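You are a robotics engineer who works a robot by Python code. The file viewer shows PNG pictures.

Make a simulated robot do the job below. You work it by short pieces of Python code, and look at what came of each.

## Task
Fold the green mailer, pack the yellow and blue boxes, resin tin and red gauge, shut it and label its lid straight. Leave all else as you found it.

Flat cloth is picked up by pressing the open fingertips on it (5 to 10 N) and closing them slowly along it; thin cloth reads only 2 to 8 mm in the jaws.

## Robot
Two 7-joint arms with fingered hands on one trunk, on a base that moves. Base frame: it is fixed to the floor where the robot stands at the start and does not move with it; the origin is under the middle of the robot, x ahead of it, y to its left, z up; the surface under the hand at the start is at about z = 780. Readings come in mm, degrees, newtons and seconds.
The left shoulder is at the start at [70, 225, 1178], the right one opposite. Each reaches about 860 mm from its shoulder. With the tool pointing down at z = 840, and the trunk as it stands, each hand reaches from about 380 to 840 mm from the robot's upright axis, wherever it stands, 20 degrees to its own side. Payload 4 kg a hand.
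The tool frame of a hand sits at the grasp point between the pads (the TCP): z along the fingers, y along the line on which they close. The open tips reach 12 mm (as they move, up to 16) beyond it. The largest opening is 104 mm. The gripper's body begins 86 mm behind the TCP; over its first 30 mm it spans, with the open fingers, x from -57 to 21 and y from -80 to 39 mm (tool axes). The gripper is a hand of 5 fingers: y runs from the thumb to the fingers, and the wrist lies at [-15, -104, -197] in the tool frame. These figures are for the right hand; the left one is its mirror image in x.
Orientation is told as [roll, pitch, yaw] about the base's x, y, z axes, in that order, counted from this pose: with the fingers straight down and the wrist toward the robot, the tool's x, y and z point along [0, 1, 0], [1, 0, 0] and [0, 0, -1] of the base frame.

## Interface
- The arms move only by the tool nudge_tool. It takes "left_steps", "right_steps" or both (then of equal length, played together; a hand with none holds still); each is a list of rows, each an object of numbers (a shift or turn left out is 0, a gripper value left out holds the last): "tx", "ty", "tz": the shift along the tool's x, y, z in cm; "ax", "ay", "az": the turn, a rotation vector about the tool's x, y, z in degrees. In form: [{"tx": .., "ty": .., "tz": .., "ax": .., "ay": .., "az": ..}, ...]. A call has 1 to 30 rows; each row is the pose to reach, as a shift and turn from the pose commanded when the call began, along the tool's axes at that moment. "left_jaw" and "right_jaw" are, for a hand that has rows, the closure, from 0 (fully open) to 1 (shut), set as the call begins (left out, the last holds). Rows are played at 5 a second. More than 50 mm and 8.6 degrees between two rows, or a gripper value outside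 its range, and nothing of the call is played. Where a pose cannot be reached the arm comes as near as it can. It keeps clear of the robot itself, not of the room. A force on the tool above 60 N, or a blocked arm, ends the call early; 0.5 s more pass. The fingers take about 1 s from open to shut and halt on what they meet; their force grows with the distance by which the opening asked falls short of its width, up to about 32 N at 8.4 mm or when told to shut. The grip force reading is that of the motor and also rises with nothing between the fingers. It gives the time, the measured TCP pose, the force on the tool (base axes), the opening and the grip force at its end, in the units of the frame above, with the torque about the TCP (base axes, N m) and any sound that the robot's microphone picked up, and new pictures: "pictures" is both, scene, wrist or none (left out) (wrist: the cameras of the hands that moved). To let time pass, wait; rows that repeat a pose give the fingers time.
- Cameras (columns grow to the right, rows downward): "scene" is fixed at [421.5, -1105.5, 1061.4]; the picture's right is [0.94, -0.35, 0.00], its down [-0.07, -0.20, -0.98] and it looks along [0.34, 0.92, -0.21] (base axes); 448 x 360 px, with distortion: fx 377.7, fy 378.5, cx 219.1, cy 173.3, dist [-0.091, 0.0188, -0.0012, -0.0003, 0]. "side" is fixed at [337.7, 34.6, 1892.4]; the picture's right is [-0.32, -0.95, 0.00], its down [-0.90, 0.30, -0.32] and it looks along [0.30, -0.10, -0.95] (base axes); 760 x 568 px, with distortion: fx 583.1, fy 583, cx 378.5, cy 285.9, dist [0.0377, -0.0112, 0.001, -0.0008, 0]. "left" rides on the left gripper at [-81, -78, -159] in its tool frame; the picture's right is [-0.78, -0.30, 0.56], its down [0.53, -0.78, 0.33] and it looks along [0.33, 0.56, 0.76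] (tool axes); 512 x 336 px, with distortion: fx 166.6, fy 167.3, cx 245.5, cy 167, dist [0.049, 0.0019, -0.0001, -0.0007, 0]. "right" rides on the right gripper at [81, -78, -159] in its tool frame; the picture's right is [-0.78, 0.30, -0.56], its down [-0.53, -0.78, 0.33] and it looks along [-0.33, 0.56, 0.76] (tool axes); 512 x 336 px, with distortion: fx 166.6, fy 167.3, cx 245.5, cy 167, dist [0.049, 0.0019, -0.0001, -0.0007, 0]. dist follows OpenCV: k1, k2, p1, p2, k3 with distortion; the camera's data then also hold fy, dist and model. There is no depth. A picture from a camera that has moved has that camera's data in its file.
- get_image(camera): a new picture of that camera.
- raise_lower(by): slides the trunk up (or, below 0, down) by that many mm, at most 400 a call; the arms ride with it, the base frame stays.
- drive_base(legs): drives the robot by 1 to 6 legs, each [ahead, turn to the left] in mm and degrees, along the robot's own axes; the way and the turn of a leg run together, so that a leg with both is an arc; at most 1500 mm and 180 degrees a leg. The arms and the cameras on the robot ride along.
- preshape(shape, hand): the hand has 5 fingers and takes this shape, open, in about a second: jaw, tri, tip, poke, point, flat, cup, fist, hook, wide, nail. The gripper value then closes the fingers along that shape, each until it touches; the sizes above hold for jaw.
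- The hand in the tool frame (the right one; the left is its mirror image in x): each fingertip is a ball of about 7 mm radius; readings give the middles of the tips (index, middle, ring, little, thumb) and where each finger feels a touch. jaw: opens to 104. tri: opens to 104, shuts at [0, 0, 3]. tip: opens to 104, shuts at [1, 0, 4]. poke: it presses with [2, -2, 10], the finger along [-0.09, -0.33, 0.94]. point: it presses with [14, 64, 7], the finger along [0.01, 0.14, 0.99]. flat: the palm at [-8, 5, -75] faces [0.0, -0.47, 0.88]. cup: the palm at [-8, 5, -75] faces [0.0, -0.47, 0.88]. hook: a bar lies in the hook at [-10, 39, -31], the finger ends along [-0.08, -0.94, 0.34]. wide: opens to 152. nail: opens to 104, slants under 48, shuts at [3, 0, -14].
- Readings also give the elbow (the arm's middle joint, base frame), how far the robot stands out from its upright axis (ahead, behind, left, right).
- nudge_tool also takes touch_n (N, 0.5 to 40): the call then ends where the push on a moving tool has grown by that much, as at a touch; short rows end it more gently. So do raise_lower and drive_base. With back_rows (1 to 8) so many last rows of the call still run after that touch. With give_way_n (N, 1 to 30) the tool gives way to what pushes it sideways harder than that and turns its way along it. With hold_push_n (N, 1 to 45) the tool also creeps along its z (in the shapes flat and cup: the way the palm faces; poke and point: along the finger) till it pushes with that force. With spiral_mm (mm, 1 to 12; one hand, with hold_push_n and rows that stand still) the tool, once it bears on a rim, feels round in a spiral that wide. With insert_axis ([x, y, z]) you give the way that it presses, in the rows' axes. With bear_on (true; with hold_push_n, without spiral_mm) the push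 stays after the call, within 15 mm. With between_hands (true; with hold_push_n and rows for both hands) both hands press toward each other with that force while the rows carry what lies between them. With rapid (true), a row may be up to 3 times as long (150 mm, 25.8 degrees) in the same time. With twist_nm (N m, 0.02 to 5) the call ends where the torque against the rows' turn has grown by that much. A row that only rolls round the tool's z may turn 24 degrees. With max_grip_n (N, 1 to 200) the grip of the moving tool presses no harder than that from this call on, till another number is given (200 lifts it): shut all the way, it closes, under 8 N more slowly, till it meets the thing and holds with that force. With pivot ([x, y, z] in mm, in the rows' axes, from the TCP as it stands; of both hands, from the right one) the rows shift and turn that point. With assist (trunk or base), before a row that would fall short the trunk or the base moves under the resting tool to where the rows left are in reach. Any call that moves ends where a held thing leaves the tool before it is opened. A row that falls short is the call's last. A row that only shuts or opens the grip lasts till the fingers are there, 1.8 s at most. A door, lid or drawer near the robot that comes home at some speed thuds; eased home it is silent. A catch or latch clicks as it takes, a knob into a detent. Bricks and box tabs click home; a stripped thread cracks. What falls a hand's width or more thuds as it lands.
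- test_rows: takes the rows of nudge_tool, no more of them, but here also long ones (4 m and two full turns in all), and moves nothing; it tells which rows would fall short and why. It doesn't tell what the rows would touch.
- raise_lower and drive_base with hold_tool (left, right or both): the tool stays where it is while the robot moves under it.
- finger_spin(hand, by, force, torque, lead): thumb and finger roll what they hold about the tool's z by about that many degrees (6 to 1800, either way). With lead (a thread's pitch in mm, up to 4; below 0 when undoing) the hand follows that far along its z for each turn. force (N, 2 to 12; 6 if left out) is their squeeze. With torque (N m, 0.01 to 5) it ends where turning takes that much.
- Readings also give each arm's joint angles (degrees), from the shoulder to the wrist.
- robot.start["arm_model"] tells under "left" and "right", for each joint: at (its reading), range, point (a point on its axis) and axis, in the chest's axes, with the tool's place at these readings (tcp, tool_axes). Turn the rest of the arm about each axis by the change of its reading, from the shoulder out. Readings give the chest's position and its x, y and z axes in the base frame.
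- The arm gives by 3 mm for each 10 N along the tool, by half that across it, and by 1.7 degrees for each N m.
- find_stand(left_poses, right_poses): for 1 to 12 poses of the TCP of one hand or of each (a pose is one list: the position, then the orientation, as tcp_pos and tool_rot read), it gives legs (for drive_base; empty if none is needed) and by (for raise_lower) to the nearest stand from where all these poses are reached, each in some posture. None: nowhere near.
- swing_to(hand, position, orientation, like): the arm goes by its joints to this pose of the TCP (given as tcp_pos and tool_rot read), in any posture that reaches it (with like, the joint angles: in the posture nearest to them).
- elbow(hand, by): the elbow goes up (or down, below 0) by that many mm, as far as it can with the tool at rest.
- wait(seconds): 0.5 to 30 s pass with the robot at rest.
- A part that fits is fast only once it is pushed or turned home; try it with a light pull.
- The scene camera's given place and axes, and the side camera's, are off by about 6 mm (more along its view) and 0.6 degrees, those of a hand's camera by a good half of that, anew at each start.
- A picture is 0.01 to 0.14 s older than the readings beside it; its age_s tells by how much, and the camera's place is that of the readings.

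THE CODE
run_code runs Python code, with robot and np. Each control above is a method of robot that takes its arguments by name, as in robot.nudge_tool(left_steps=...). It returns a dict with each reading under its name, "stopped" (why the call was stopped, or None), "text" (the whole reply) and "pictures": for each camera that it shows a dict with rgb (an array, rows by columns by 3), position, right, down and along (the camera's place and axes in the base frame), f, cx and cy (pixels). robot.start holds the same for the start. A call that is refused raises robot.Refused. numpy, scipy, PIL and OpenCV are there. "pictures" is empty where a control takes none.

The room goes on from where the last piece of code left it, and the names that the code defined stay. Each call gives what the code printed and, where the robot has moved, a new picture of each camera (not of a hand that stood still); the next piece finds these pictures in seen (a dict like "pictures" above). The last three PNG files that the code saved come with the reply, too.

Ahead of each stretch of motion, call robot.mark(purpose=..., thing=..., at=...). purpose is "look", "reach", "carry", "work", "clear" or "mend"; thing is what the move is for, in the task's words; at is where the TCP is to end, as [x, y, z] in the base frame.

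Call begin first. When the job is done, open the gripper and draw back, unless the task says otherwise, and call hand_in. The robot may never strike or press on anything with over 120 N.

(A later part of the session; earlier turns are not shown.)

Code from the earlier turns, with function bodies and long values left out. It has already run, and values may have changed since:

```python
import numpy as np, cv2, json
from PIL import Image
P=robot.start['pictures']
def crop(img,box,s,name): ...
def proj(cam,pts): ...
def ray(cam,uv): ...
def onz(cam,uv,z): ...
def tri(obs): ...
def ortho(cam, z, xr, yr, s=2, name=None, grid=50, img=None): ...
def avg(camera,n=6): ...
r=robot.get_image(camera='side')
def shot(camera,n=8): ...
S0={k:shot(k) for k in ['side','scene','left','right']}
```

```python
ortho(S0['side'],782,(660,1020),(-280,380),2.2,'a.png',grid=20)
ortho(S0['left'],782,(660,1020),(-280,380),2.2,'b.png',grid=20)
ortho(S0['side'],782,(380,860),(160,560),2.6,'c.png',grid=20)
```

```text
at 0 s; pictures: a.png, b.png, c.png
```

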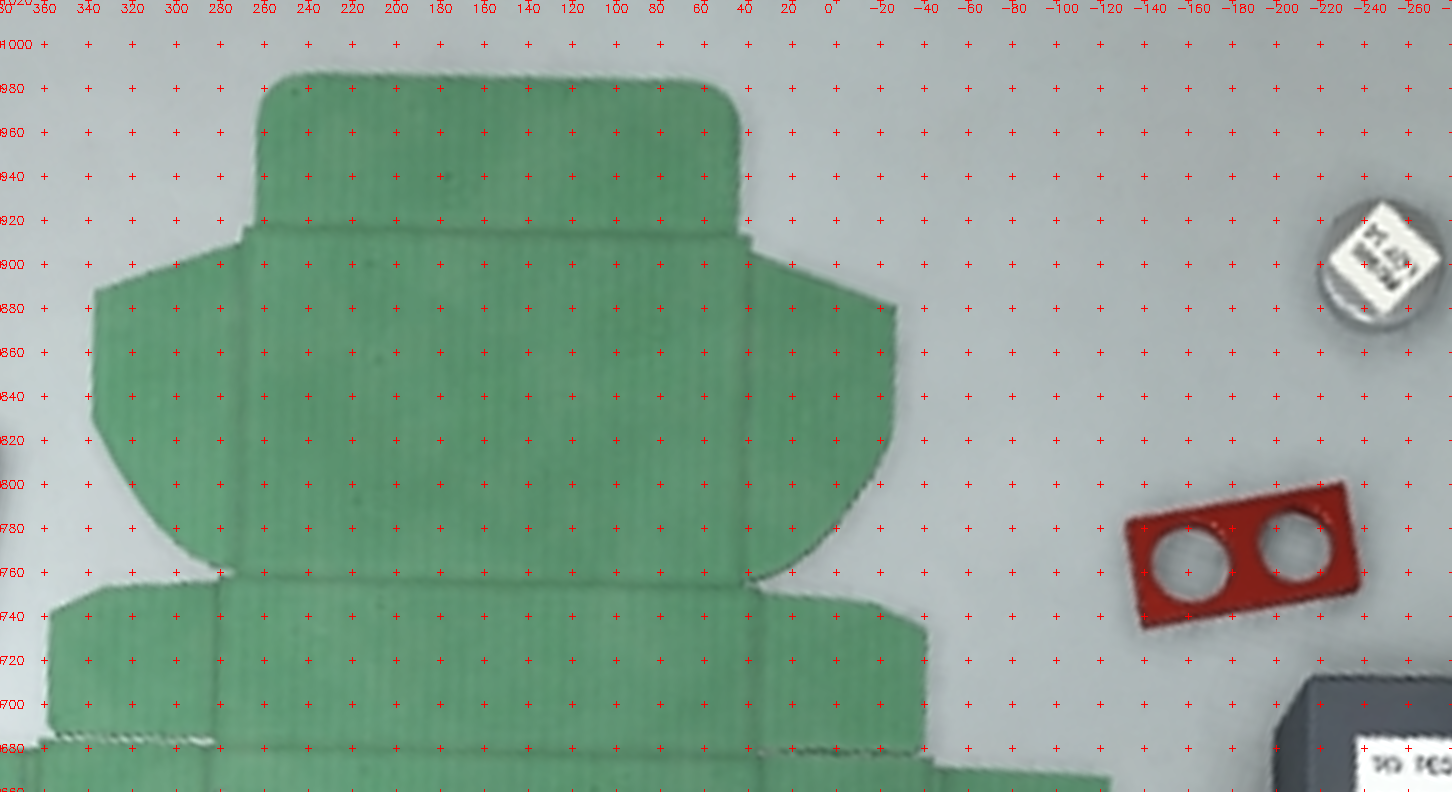

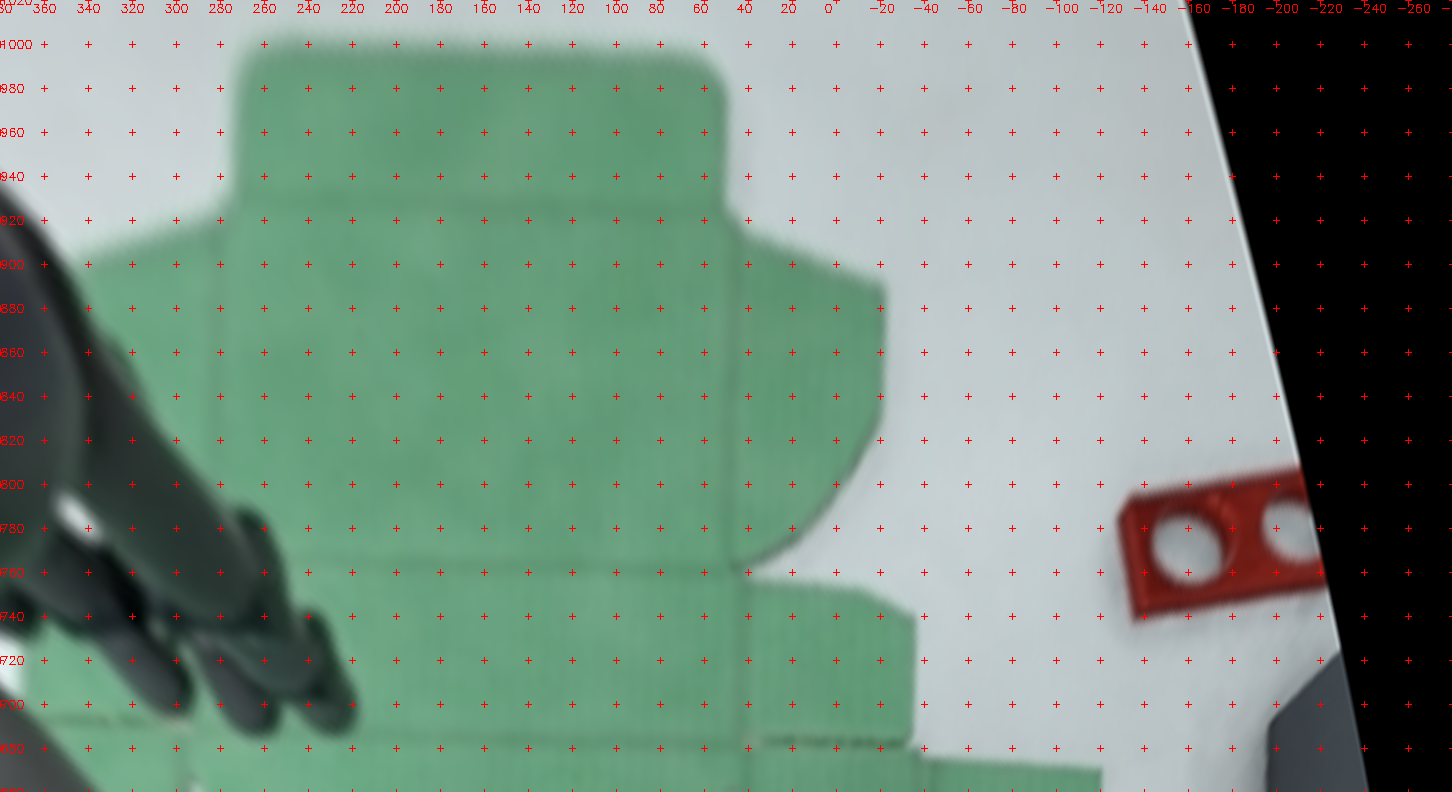

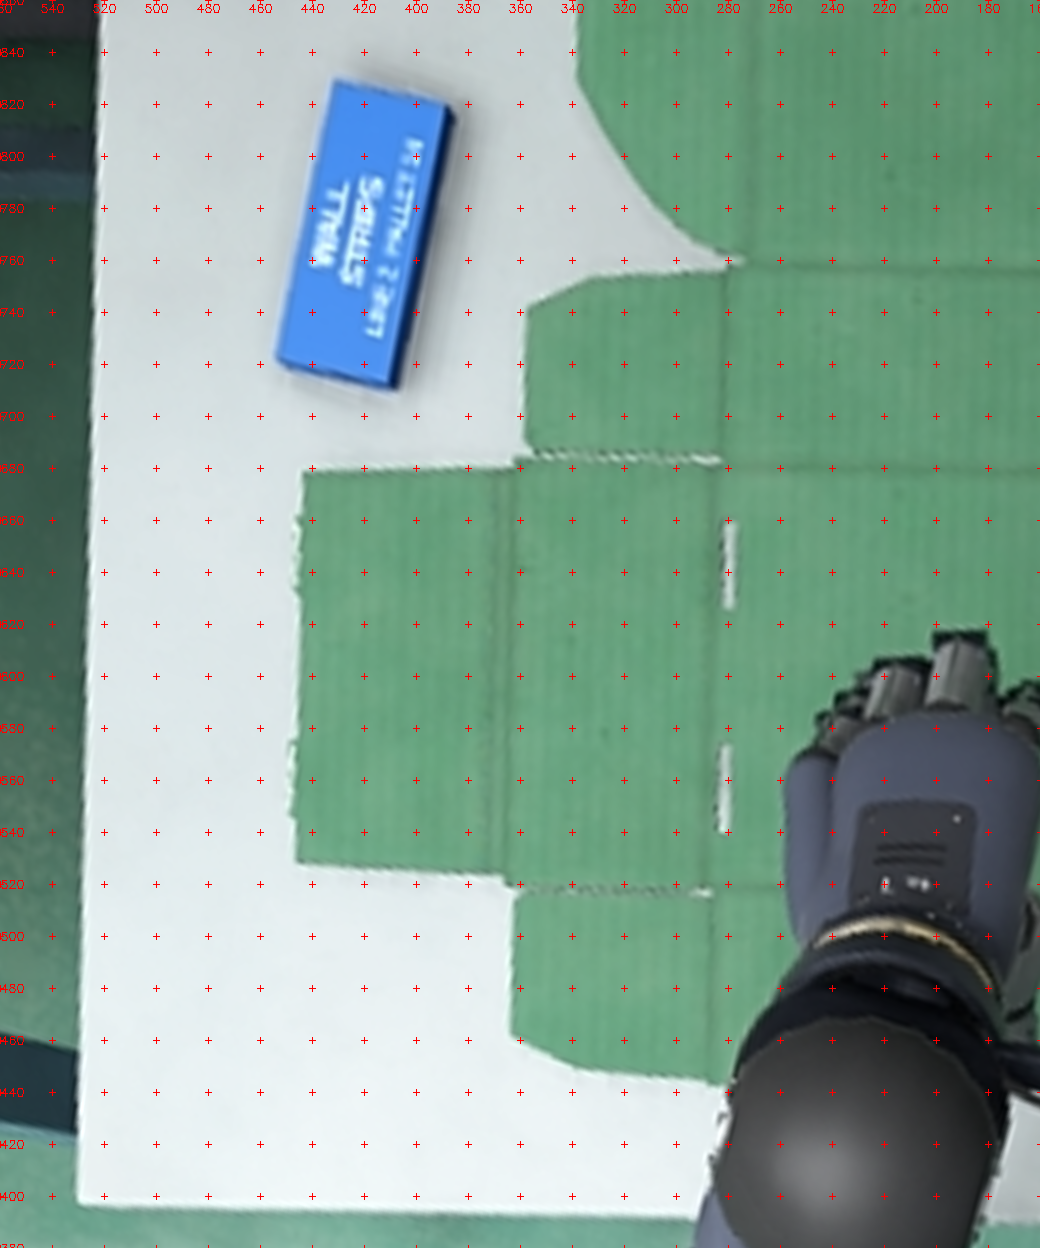

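```python
from scipy.spatial.transform import Rotation as Ro
from scipy.optimize import least_squares
def oinv(cam,cr,z,xr,yr,s): return proj(cam,[[xr[1]-cr[1]/s,yr[1]-cr[0]/s,z]])[0]
o1=lambda k,cr:oinv(S0[k],cr,782,(420,780),(-260,120),3.2)
o2=lambda k,cr:oinv(S0[k],cr,782,(660,1020),(-280,380),2.2)
o3=lambda k,cr:oinv(S0[k],cr,782,(380,860),(160,560),2.6)
o0=lambda k,cr:oinv(S0[k],cr,780,(330,950),(-400,600),1.5)
def cinv(cr,box,s): return np.array([box[0]+(cr[0]+.5)/s-.5,box[1]+(cr[1]+.5)/s-.5])
sc=lambda cr:cinv(cr,(70,140),7)
OBS={
'inRf':dict(side=o1('side',(783,362)),left=o1('left',(771,349)),right=o1('right',(768,363))),
'inRn':dict(side=o1('side',(773,846)),left=o1('left',(756,842)),right=o1('right',(761,840))),
'earRb':dict(side=o1('side',(516,149)),left=o1('left',(500,127)),right=o1('right',(504,155))),
'earRf':dict(side=o1('side',(496,1046)),left=o1('left',(477,1043))),
'slotRf':dict(side=o1('side',(253,452)),left=o1('left',(231,443)),right=o1('right',(245,453))),
'wingR':dict(side=o2('side',(896,306)),left=o2('left',(886,287)),right=o0('right',(934,103)),scene=sc((1120,278))),
'inLn':dict(side=o3('side',(296,862)),left=o0('left',(204,625)),scene=sc((233,150))),
'inLf':dict(side=o3('side',(303,473)),scene=sc((503,135))),
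'earLf':dict(side=o3('side',(511,1035)),left=o0('left',(331,727))),
'wingL':dict(side=o2('side',(95,291)),scene=sc((890,143))),
'Ttab':dict(side=o3('side',(77,1205)),left=o0('left',(79,825))),
'Tfar':dict(side=np.array([45.5,200.]),scene=sc((1095,82))),
'Y1':dict(side=o1('side',(948,734)),right=o1('right',(922,719)),scene=sc((427,417))),
'Y2':dict(side=o1('side',(1164,898)),right=o1('right',(1138,889)),scene=sc((300,485))),
'Y3':dict(side=o1('side',(1060,1030)),right=o1('right',(1041,1019)),scene=sc((175,467))),
'Y4':dict(side=o1('side',(844,859)),right=o1('right',(824,846)),scene=sc((312,400))),
'Tred':dict(side=o1('side',(830,147)),left=o1('left',(818,138)),right=o1('right',(815,153))),
'Tdisp':dict(side=o1('side',(1016,635)),left=o1('left',(1004,630)),right=o1('right',(1000,632)),scene=sc((533,455))),
'Lnl':dict(side=o0('side',(1253,581)),right=o0('right',(1221,538)),scene=sc((441,271))),
'Lnr':dict(side=o0('side',(1377,583)),right=o0('right',(1368,541)),scene=sc((467,324))),
'Lfr':dict(side=o0('side',(1380,398)),right=o0('right',(1371,318)),scene=sc((821,294))),
'Lfl':dict(side=o0('side',(1256,396)),right=o0('right',(1224,316)),scene=sc((768,244))),
}
def adj(cam,p):
    c=dict(cam);R=Ro.from_rotvec(np.radians(p[3:6])).as_matrix()
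    c['position']=cam['position']+p[:3]
    for k in('right','down','along'):c[k]=R@cam[k]
    return c
names=list(OBS);cams=['side','scene','left','right']
X0=np.array([tri([(S0[k],uv) for k,uv in OBS[n].items()])[0] for n in names])
def res(v):
    r=[];cp=v[:24].reshape(4,6);zt=v[24];X=v[25:].reshape(-1,3)
    C={k:adj(S0[k],cp[i]) for i,k in enumerate(cams)}
    for i,k in enumerate(cams):
        sg=(4,.4) if i<2 else (2.2,.22)
        r+=list(cp[i,:3]/sg[0])+list(cp[i,3:]/sg[1])
    r.append((zt-780)/3)
    for n,x in zip(names,X):
        for k,uv in OBS[n].items(): r+=list((proj(C[k],x)[0]-uv)/.4)
        if n[0]=='T': r.append((x[2]-zt)/.3)
        elif n[0] not in 'YL': r.append((x[2]-zt-2.5)/.5)
    return np.array(r)
sol=least_squares(res,np.r_[np.zeros(24),780,X0.ravel()],loss='soft_l1')
CP=dict(zip(cams,sol.x[:24].reshape(4,6)));print({k:v.round(2) for k,v in CP.items()},sol.x[24],np.std(sol.fun))
for n,x in zip(names,sol.x[25:].reshape(-1,3)):print(n,x.round(1),[round(float(np.linalg.norm(proj(adj(S0[k],CP[k]),x)[0]-uv)),1) for k,uv in OBS[n].items()])
crop(S0['scene']['rgb'],(0,20,170,170),7,'a.png')
crop(S0['right']['rgb'],(200,120,360,280),7,'b.png')
crop(S0['left']['rgb'],(150,115,310,275),7,'c.png')
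```

```text
{'side': array([ 0.32,  0.97,  3.25,  0.28, -0.02, -0.01]), 'scene': array([ 3.42,  1.44, -3.26, -0.14, -0.18, -0.9 ]), 'left': array([ 0.77, -1.79, -4.24,  0.02,  0.07,  0.26]), 'right': array([-2.36,  0.73,  5.52,  0.04,  0.08, -0.17])} 779.8305504006848 0.5890073230478519
inRf [ 668.2 -118.6  782.3] [0.1, 0.0, 0.1]
inRn [ 517.  -115.3  782. ] [0.2, 0.3, 0.3]
earRb [735.2 -34.9 782.3] [0.1, 0.3, 0.3]
earRf [454.3 -29.  782.4] [0.1, 0.1]
slotRf [639.9  47.5 782.3] [0.3, 0.4, 0.1]
wingR [883.1 -21.2 782.3] [0.0, 0.2, 0.2, 0.1]
inLn [529.7 454.5 782.4] [0.3, 0.2, 0.4]
inLf [680.9 451.6 782.3] [0.2, 0.8]
earLf [463.3 371.3 782.4] [0.1, 0.2]
wingL [891.  344.3 782.3] [0.0, 0.1]
Ttab [398.1 540.3 779.8] [0.2, 0.2]
Tfar [1095.4  524.9  779.8] [0.1, 0.2]
Y1 [ 550.1 -168.4  791. ] [0.1, 0.4, 0.5]
Y2 [ 498.3 -235.1  790.3] [0.6, 0.3, 0.5]
Y3 [ 458.2 -204.1  791. ] [0.4, 0.3, 0.2]
Y4 [ 511.5 -137.3  791.6] [0.5, 0.3, 0.2]
Tred [ 736.2 -133.9  779.9] [0.1, 0.4, 0.4]
Tdisp [ 583.2 -192.4  779.9] [0.2, 0.2, 0.4, 0.3]
Lnl [ 549.  -211.9  853.6] [0.1, 0.2, 0.6]
Lnr [ 547.1 -289.2  853.8] [0.2, 0.2, 0.1]
Lfr [ 662.7 -290.8  854.6] [0.0, 0.1, 0.1]
Lfl [ 664.5 -213.8  854.6] [0.2, 0.1, 0.5]
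at 0 s; pictures: a.png, b.png, c.png
```

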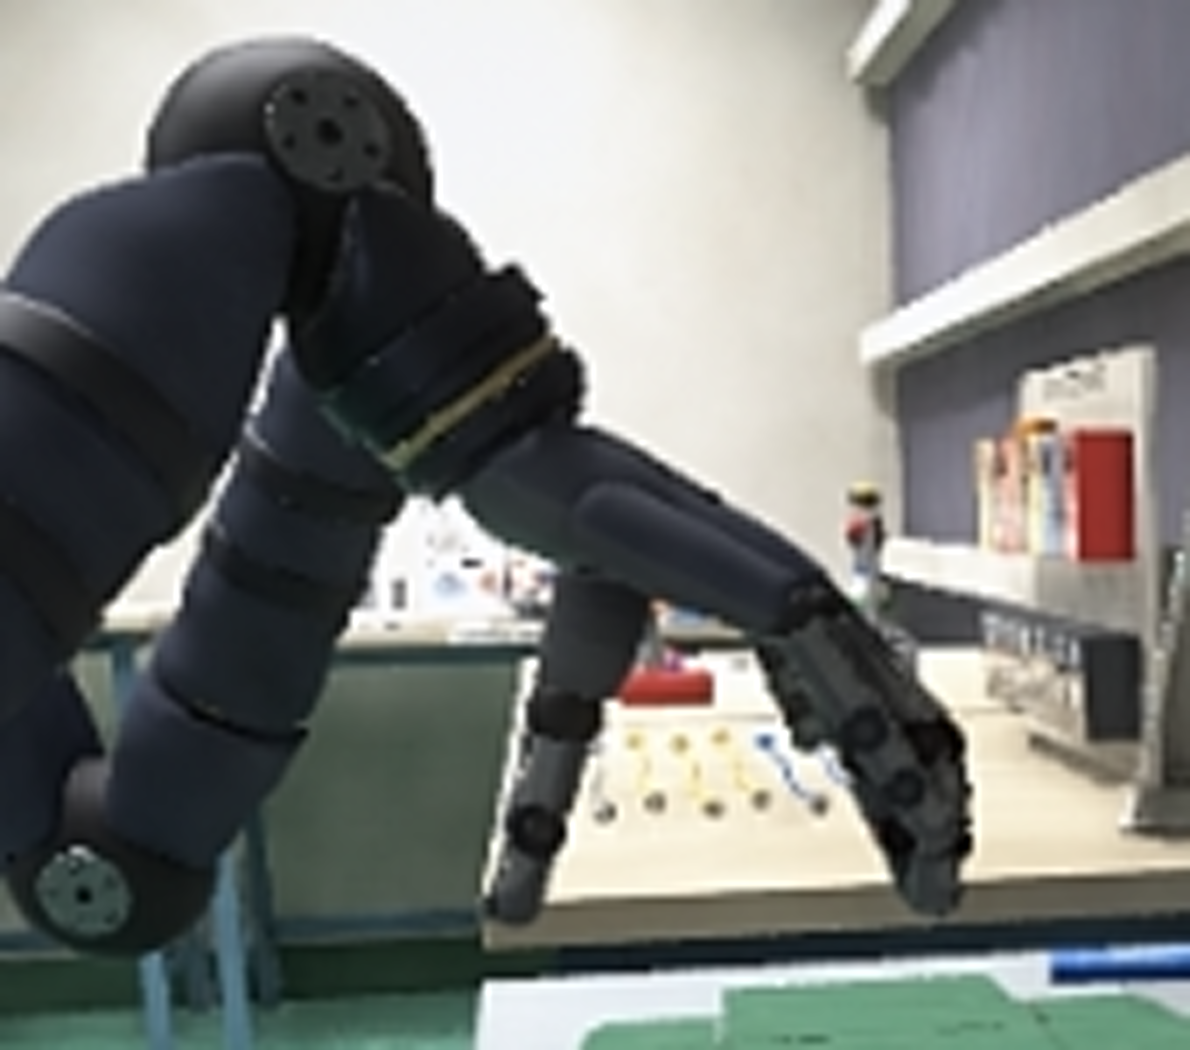

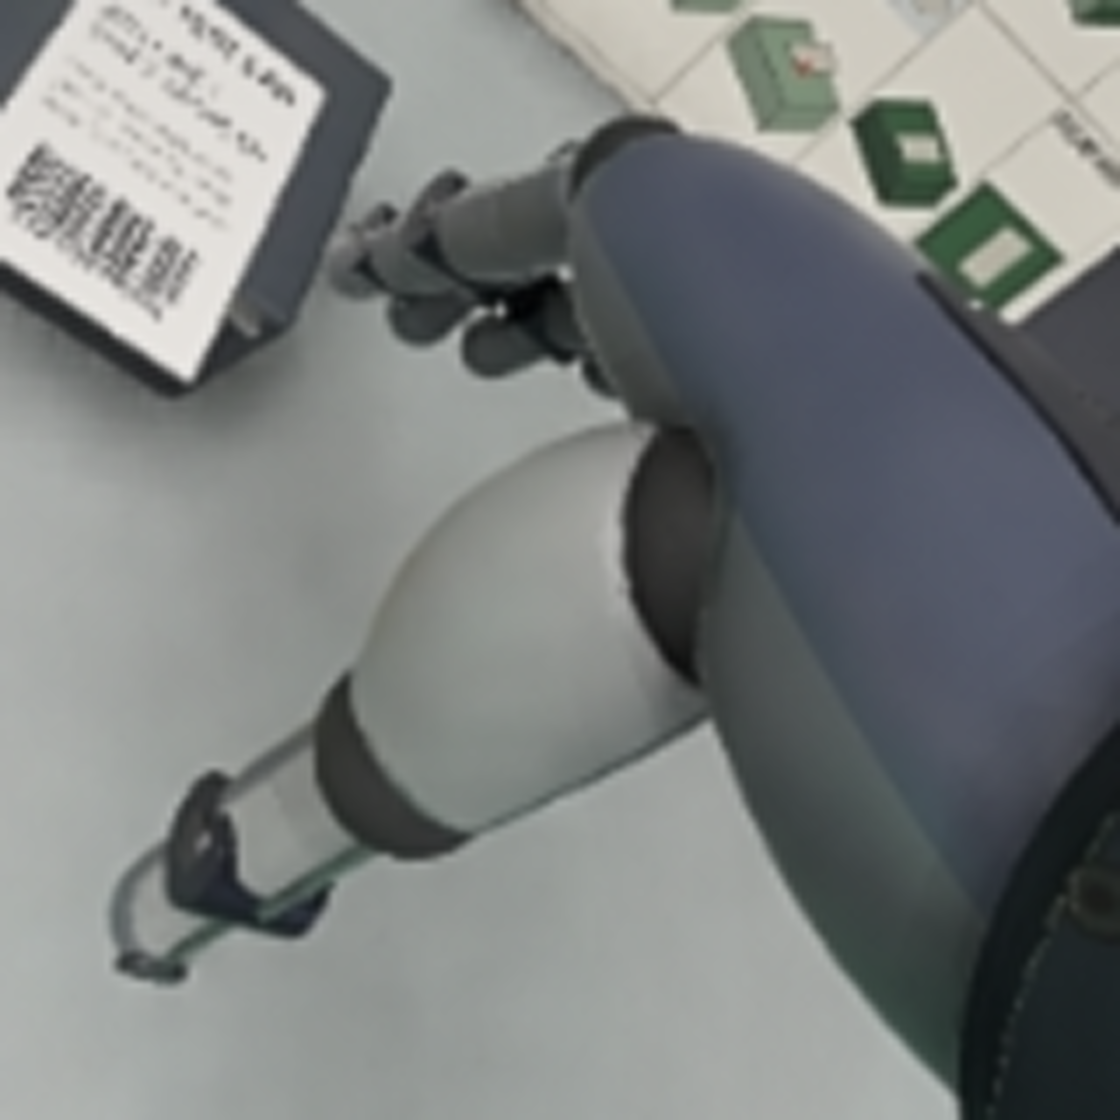

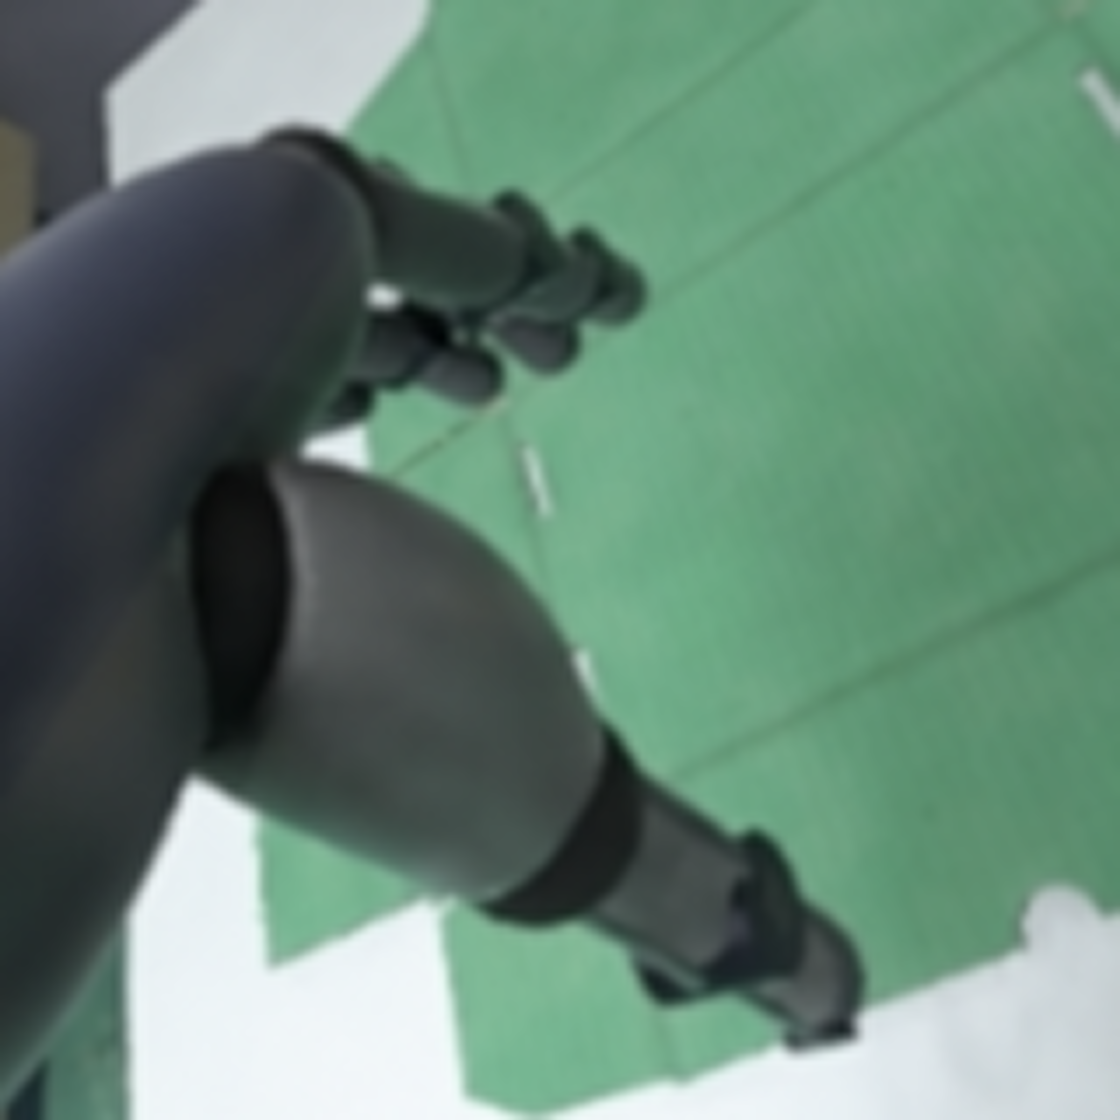

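```python
R0=np.array([[0,1,0],[1,0,0],[0,0,-1.]]).T
def Rm(rpy): return Ro.from_euler('xyz',rpy,degrees=True).as_matrix()@R0
def rpy(R): return Ro.from_matrix(R@R0.T).as_euler('xyz',degrees=True)
def fix(cam,k):
    if k in('side','scene'): return adj(cam,CP[k])
    # hand camera: correction kept in the camera's own axes
    A0=np.array([S0[k][a] for a in('right','down','along')]).T; A=np.array([cam[a] for a in('right','down','along')]).T
    T=A@A0.T
    return adj(cam,np.r_[T@CP[k][:3],T@CP[k][3:]])
C0={k:fix(S0[k],k) for k in S0}
def plane(cam,o,eu,ev,ur,vr,s,name=None,grid=20):
    # image: right=+u, up=+v
    W=int((ur[1]-ur[0])*s);H=int((vr[1]-vr[0])*s)
    U,V=np.meshgrid(ur[0]+np.arange(W)/s,vr[1]-np.arange(H)/s)
    p=np.asarray(o,float)+U.reshape(-1,1)*np.asarray(eu,float)+V.reshape(-1,1)*np.asarray(ev,float)
    uv=proj(cam,p).astype(np.float32)
    im=cv2.remap(cam['rgb'],uv[:,0].reshape(H,W),uv[:,1].reshape(H,W),cv2.INTER_CUBIC)
    if grid:
        us=range(int(np.ceil(ur[0]/grid)*grid),int(ur[1])+1,grid);vs=range(int(np.ceil(vr[0]/grid)*grid),int(vr[1])+1,grid)
        for u in us:
            c=int(round((u-ur[0])*s));cv2.putText(im,str(u),(c-12,12),0,0.4,(255,0,0),1)
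            for v in vs: cv2.drawMarker(im,(c,int(round((vr[1]-v)*s))),(255,0,0),cv2.MARKER_CROSS,7,1)
        for v in vs: cv2.putText(im,str(v),(0,int(round((vr[1]-v)*s))+4),0,0.4,(255,0,0),1)
    if name: Image.fromarray(im).save(name)
    return im
st=robot.start
c=dict(C0['scene']);c['rgb']=(255*(c['rgb']/255.)**.6).astype(np.uint8)
plane(c,st['right_tcp_pos'],[1,0,0],[0,0,1],(-200,100),(-30,260),4,'a.png')
BC=np.array([598.95,168.05,0]);BY=-1.28
def Rz(a):return Ro.from_euler('z',a,degrees=True).as_matrix()
def B(u,v,h): return BC+Rz(BY)@np.array([u,v,0.])+np.array([0,0,780.+h])
plane(C0['side'],B(0,0,2.5),-Rz(BY)[:,1],Rz(BY)[:,0],(-300,300),(-180,400),2.2,'b.png')
ortho(C0['side'],780,(-100,1200),(-900,900),.8,'c.png',grid=100)
```

```text
at 0 s; pictures: a.png, b.png, c.png
```

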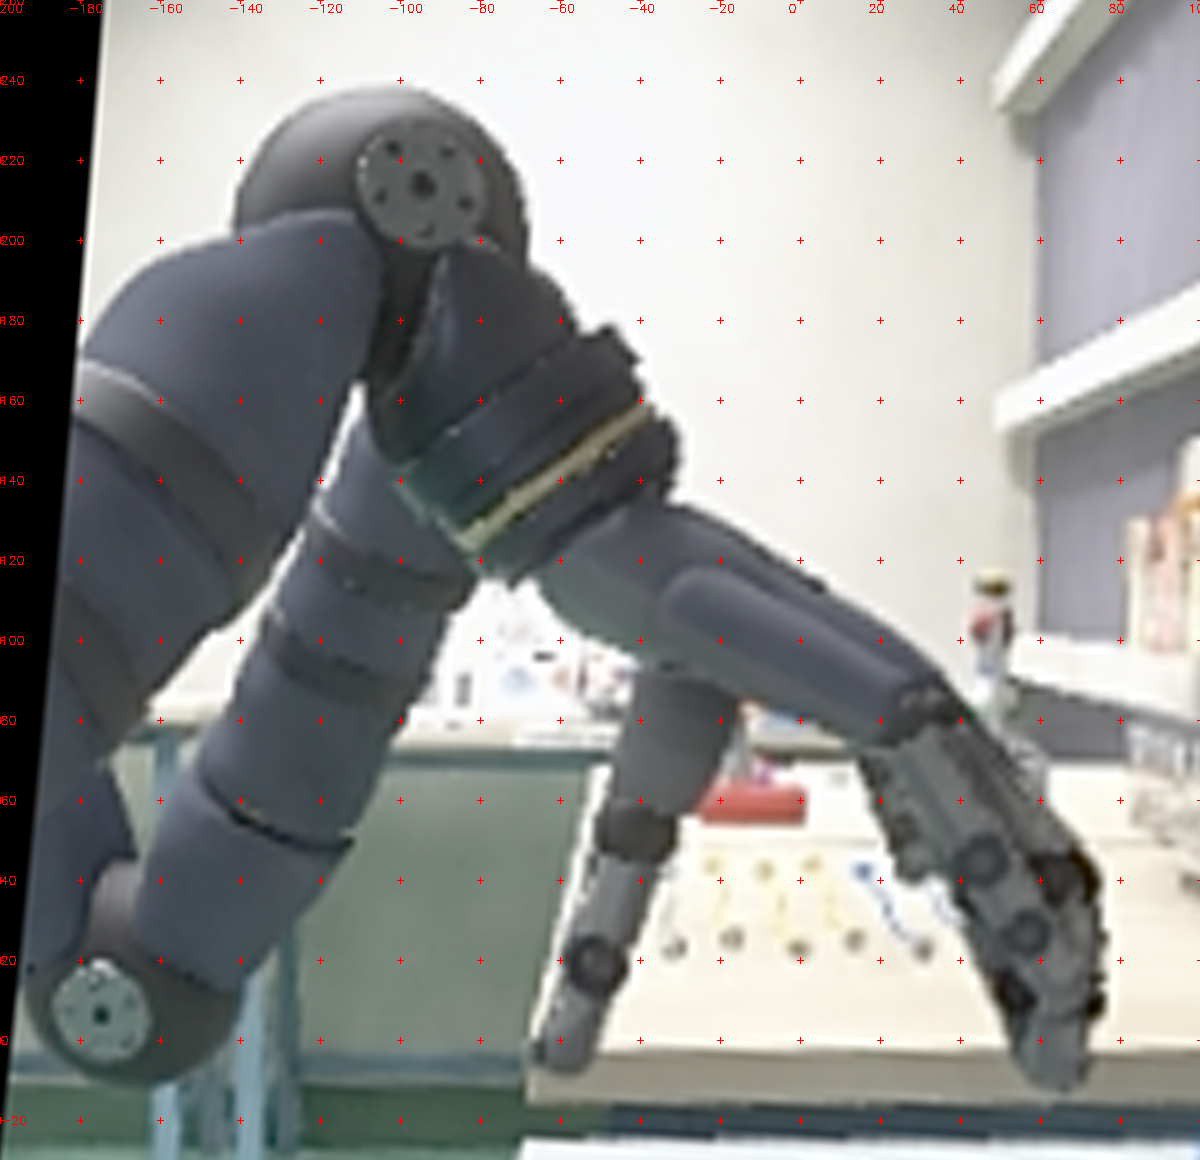

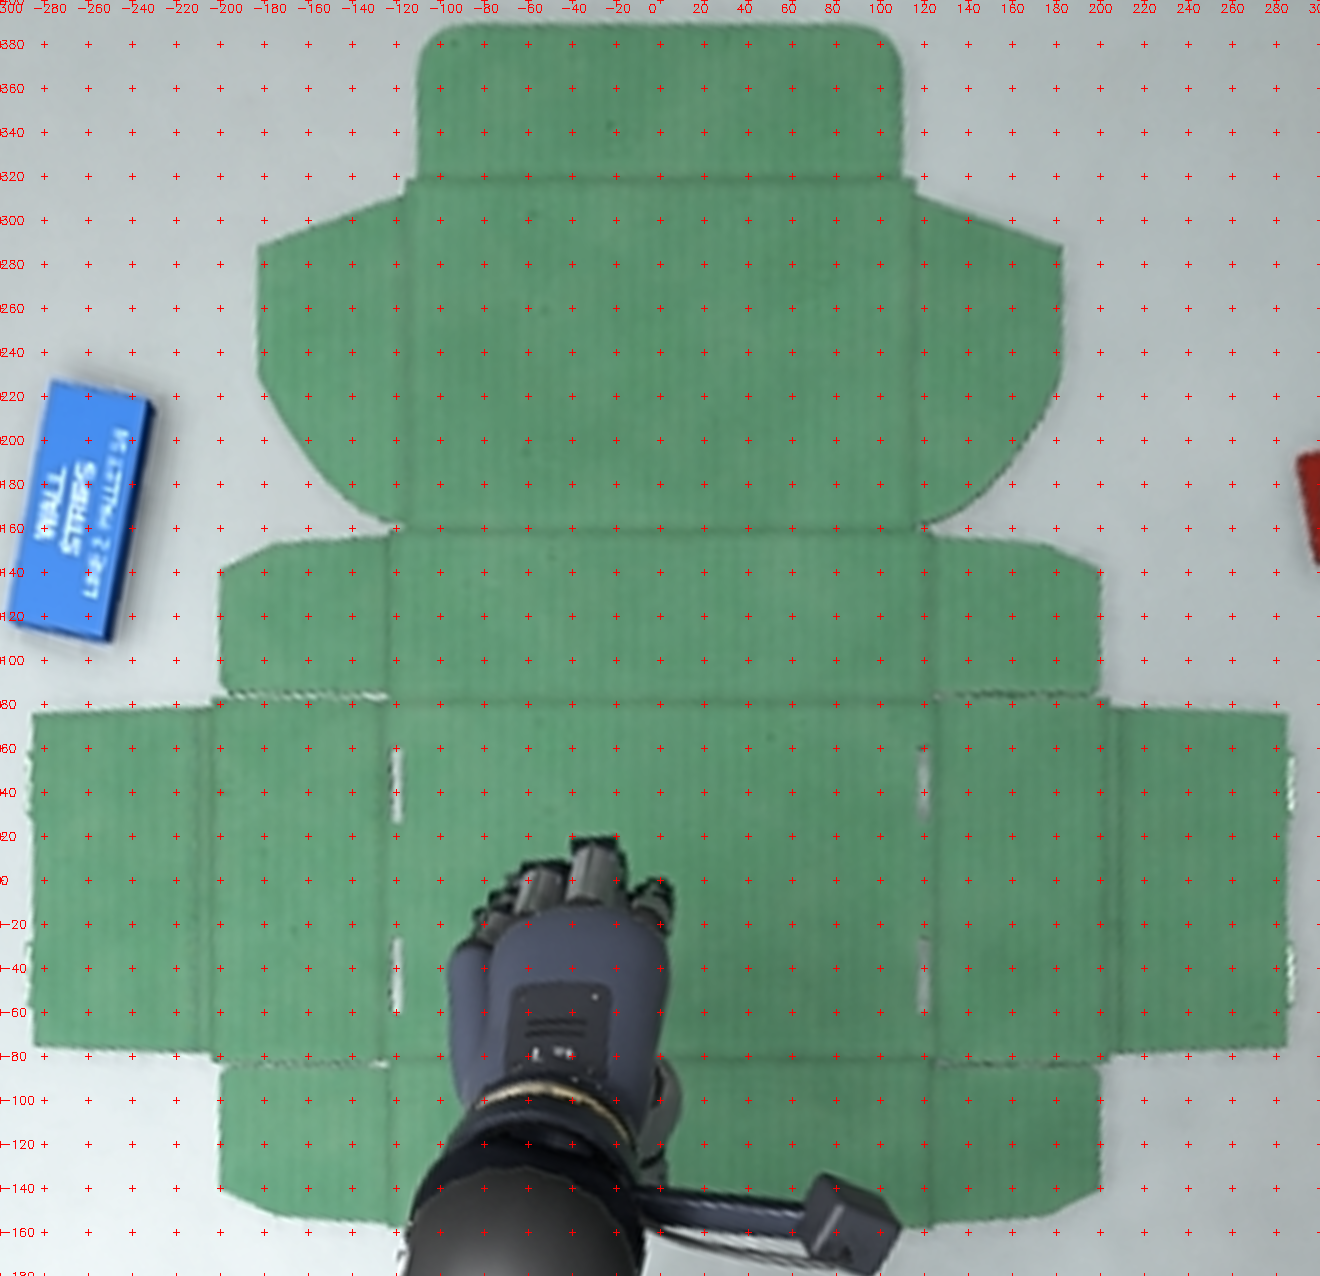

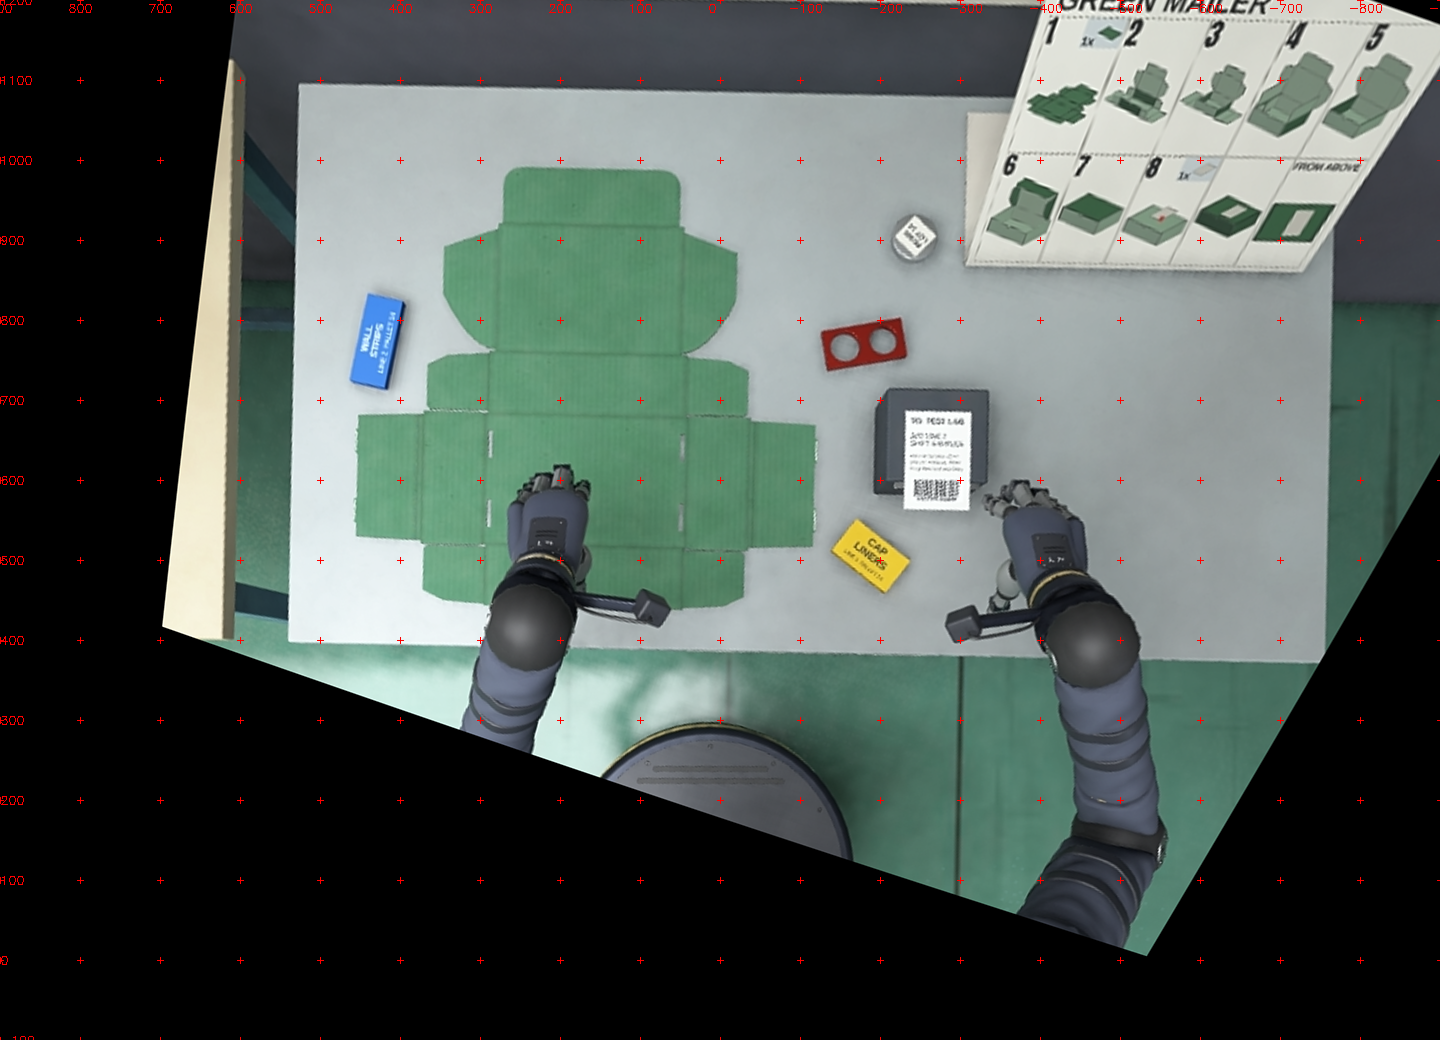

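```python
g=(255*(S0['scene']['rgb']/255.)**.55).astype(np.uint8)
crop(g,(0,0,448,360),3,'a.png')
g=(255*(S0['left']['rgb']/255.)**.6).astype(np.uint8)
crop(g,(0,0,512,336),2.6,'b.png')
AM=robot.start['arm_model']
def fk(h,q):
    m=AM[h];R=np.eye(3);t=np.zeros(3);pts=[]
    for i in range(7):
        p=np.array(m['point'][i]);a=np.array(m['axis'][i]);a=a/np.linalg.norm(a)
        pts.append(R@p+t)
        Ri=Ro.from_rotvec(a*np.radians(q[i]-m['at'][i])).as_matrix()
        t=R@(p-Ri@p)+t;R=R@Ri
    return R@np.array(m['tcp'])+t,R@np.array(m['tool_axes']).T,np.array(pts)
print(np.array(AM['left']['tool_axes']))
def ik(h,p,R,chest,q0=None,head=0,w=.02):
    m=AM[h];rg=np.array(m['range']);Rc=Rz(head)
    pl=Rc.T@(np.array(p)-chest);Rl=Rc.T@R
    q0=np.clip(np.array(m['at'] if q0 is None else q0,float),rg[:,0]+1.01,rg[:,1]-1.01)
    def f(q):
        a,b,_=fk(h,q)
        return np.r_[a-pl,200*Ro.from_matrix(b@Rl.T).as_rotvec(),w*(q-q0)]
    s=least_squares(f,q0,bounds=(rg[:,0]+1,rg[:,1]-1))
    pts=fk(h,s.x)[2]@Rc.T+chest
    return s.x,float(np.linalg.norm(s.fun[:6])),pts
for q4 in (2,10,20,30,144):
    q=list(AM['right']['at']);q[3]=q4;pts=fk('right',q)[2];print(q4,np.linalg.norm(pts[5]-pts[1]))
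print(robot.test_rows.__doc__, robot.nudge_tool.__doc__)
```

```text
[[ 0.e+00  1.e+00  0.e+00]
 [ 1.e+00  0.e+00  1.e-04]
 [ 1.e-04  0.e+00 -1.e+00]]
2 640.6605566231603
10 641.113449970718
20 637.2927109132008
30 628.6266441452019
144 236.60990963097115
None None
at 0 s; pictures: a.png, b.png
```

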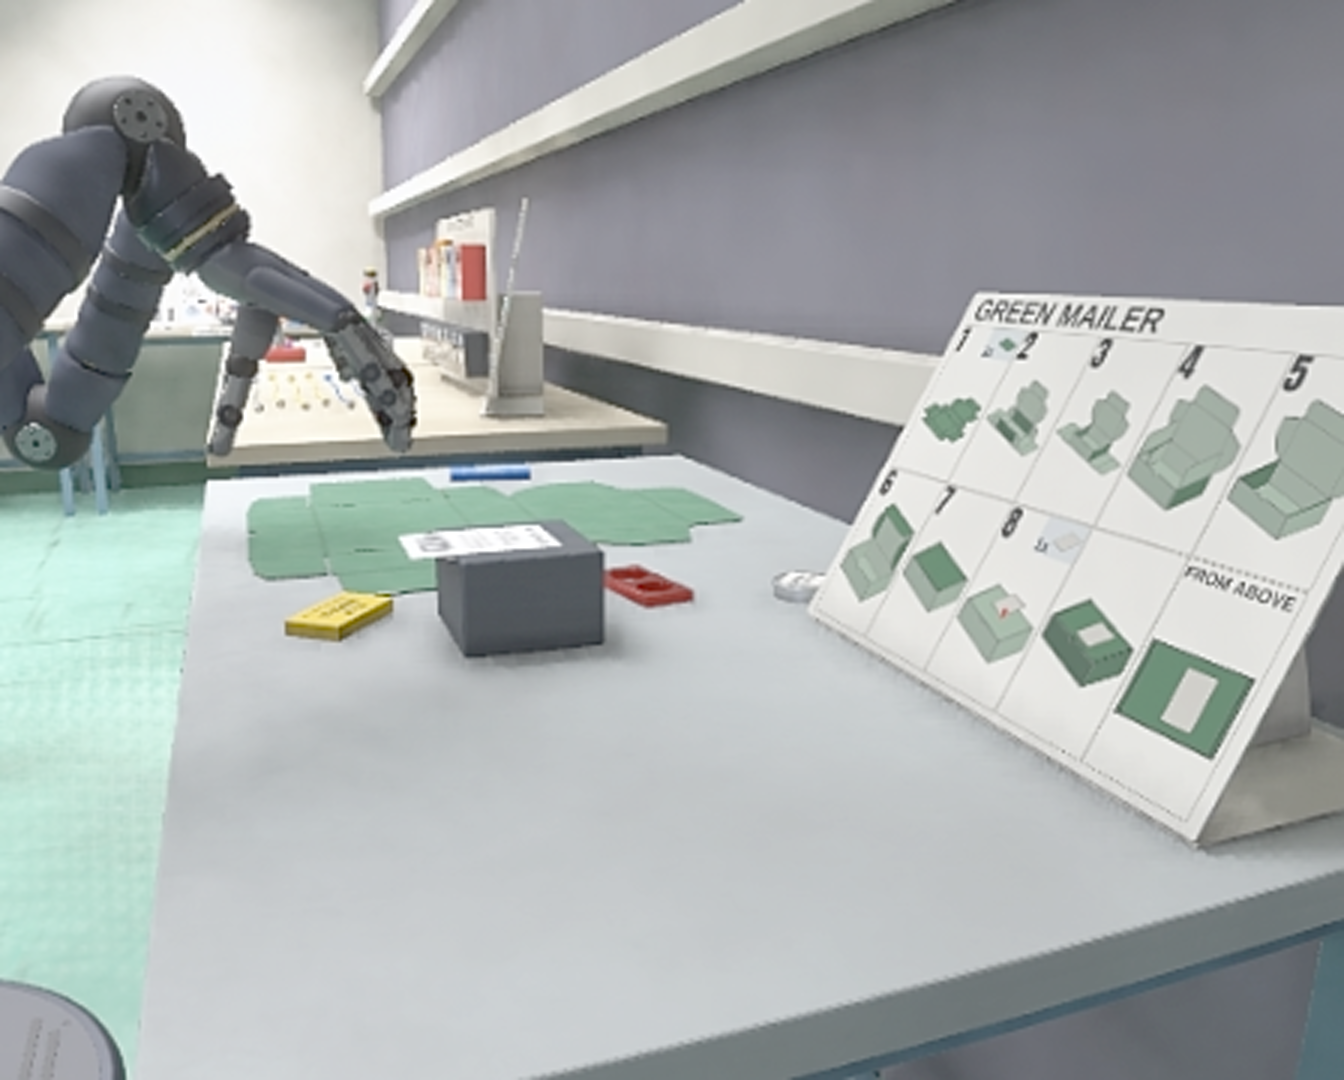

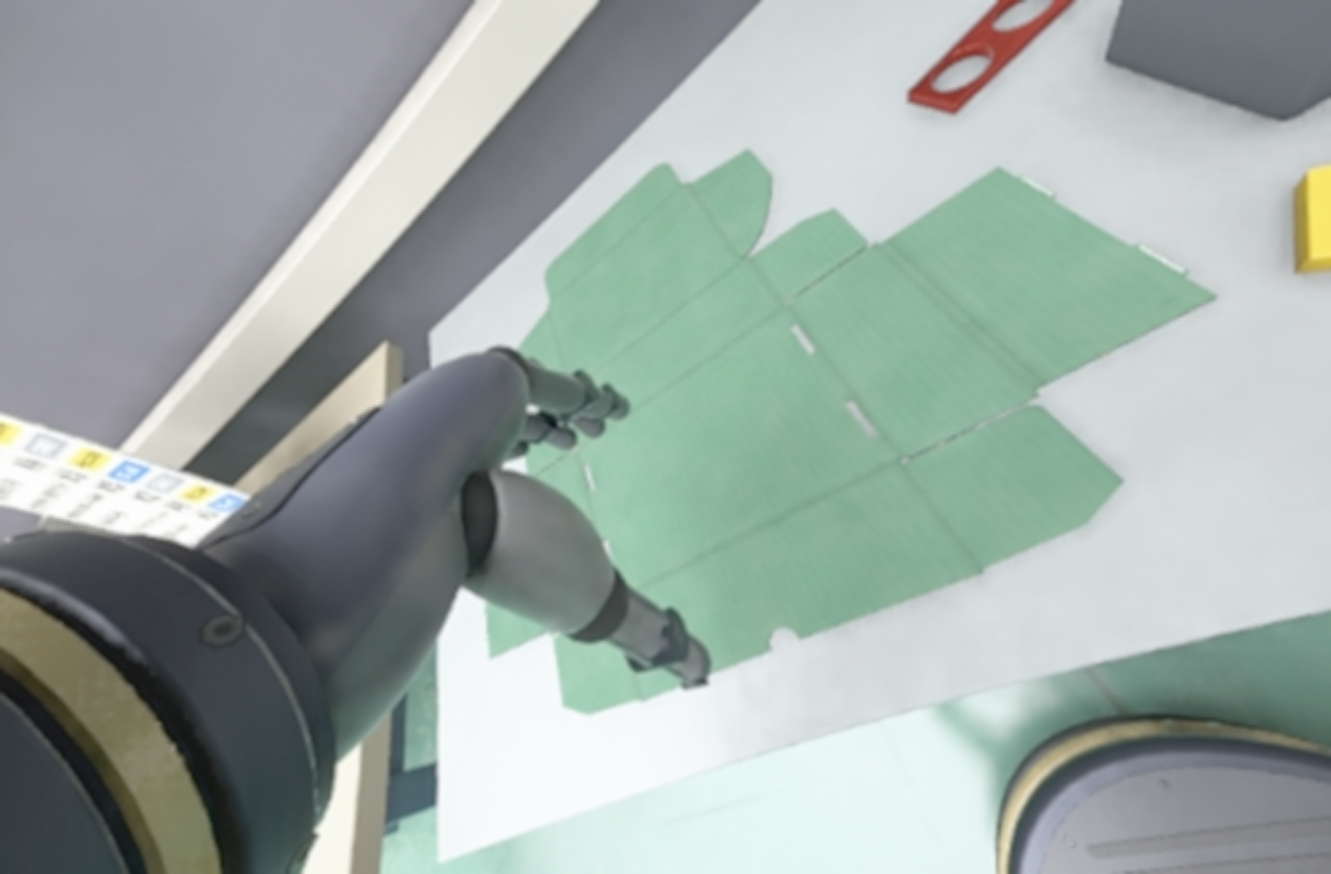

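```python
print(tri([(C0['scene'],np.array([667/3,424/3])),(C0['side'],np.array([5,200.]))]))
def ori(yaw,tilt=0,roll=0,lean=0):
    # yaw in the box frame; tilt>0: fingers point ahead; roll about tool z; lean: sideways about the heading
    return Rz(yaw+BY)@Ro.from_euler('x',lean,degrees=True).as_matrix()@Ro.from_euler('y',-tilt,degrees=True).as_matrix()@R0@Rz(roll)
def at(p,R,off): return np.array(p)-R@np.array(off,float)
def rel(p0,Ra,p,R):
    t=Ra.T@(np.array(p)-p0)/10;a=np.degrees(Ro.from_matrix(Ra.T@R).as_rotvec())
    return dict(tx=float(t[0]),ty=float(t[1]),tz=float(t[2]),ax=float(a[0]),ay=float(a[1]),az=float(a[2]))
TH=[2,-28,-8];IX=[6,59,3]
KP={
'hold':('left',ori(-25,5),B(20,60,2.5),[-2,-2,10]),
'front':('right',ori(10,25),B(-162,-70,9),TH),
'front2':('right',ori(10,25),B(-50,-70,60),TH),
'side':('right',ori(0,25),B(-87,-185,9),TH),
'back0':('right',ori(50,60,180),B(195,-175,9),IX),
'back1':('right',ori(50,60,180),B(230,-95,12),IX),
'sidefold':('right',ori(90,0),B(0,-123,30),[0,0,0]),
'sidefold0':('right',ori(90,0),B(0,-140,135),IX),
'sidefoldL':('left',ori(-90,0),B(0,140,135),[-6,59,3]),
}
for bx in (50,90):
  ch=np.array([bx,168,1178.])
  for n,(h,R,p,off) in KP.items():
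    best=None
    for q7 in (25,-120,120):
        q0=np.array(AM[h]['at']);q0[6]=q7;q0[1]=40
        q,e,pts=ik(h,at(p,R,off),R,ch,q0)
        if best is None or e<best[1]-.5:best=(q,e,pts)
    print(bx,n,best[0].round(),round(best[1],1),'elbow',best[2][3].round(),'wrist',best[2][5].round())
```

```text
(array([1096.93765873,  583.79065212,  819.00819838]), [0.49144111322112777, 1.1516583567745649])
50 hold [ 25.  14. -32.  96.  19. -68.   9.] 0.0 elbow [272. 461. 892.] wrist [520. 296. 980.]
50 front [-10.  20. -42. 126. -32. -57.  46.] 0.0 elbow [  82. -159.  866.] wrist [290.  62. 928.]
50 front2 [  9.  16. -36. 118. -14. -63.  36.] 0.0 elbow [ 189. -134.  864.] wrist [402.  60. 979.]
50 side [ -9.  21. -20. 122. -18. -52.  38.] 0.0 elbow [  88. -171.  869.] wrist [358. -29. 928.]
50 back0 [ 56.  -0.   3.  42.  15. -83. 129.] 0.0 elbow [ 404.  -56. 1009.] wrist [ 714.  -66. 1031.]
50 back1 [ 73.  -6.  -8.   7.  23. -63. 133.] 7.1 elbow [ 440.  -21. 1103.] wrist [ 741.   13. 1033.]
50 sidefold [ 35.  16. -21.  79.  61. -94. -64.] 0.0 elbow [ 320. -141.  929.] wrist [ 609.  -60. 1007.]
50 sidefold0 [  43.   22.  -13.   84.   68. -108.  -61.] 0.0 elbow [ 343. -179.  967.] wrist [ 613. -136. 1115.]
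50 sidefoldL [  44.   17.   -8.   80.   62. -113.  -67.] 0.0 elbow [355. 488. 966.] wrist [ 627.  471. 1115.]
90 hold [ 20.  17. -34. 105.  17. -70.  13.] 0.0 elbow [286. 477. 884.] wrist [520. 296. 980.]
90 front [-14.  23. -46. 130. -39. -58.  51.] 0.0 elbow [  97. -175.  876.] wrist [290.  62. 928.]
90 front2 [  4.  17. -38. 124. -18. -65.  38.] 0.0 elbow [ 200. -144.  862.] wrist [402.  60. 979.]
90 side [-17.  22. -20. 127. -21. -51.  40.] 0.0 elbow [  88. -174.  877.] wrist [358. -29. 928.]
90 back0 [ 46.  -3.   8.  60.  10. -92. 129.] 0.0 elbow [411. -41. 964.] wrist [ 714.  -66. 1031.]
90 back1 [ 56.  -7.   1.  42.  11. -81. 136.] 0.0 elbow [ 442.  -15. 1011.] wrist [ 750.   13. 1034.]
90 sidefold [ 29.  20. -21.  90.  62. -94. -60.] 0.0 elbow [ 330. -160.  914.] wrist [ 609.  -60. 1007.]
90 sidefold0 [  37.   25.  -12.   94.   71. -109.  -56.] 0.0 elbow [ 356. -194.  951.] wrist [ 613. -136. 1115.]
90 sidefoldL [  38.   20.   -7.   91.   66. -114.  -61.] 0.0 elbow [368. 504. 946.] wrist [ 627.  471. 1115.]
at 0 s; pictures: none, as the robot has not moved
```

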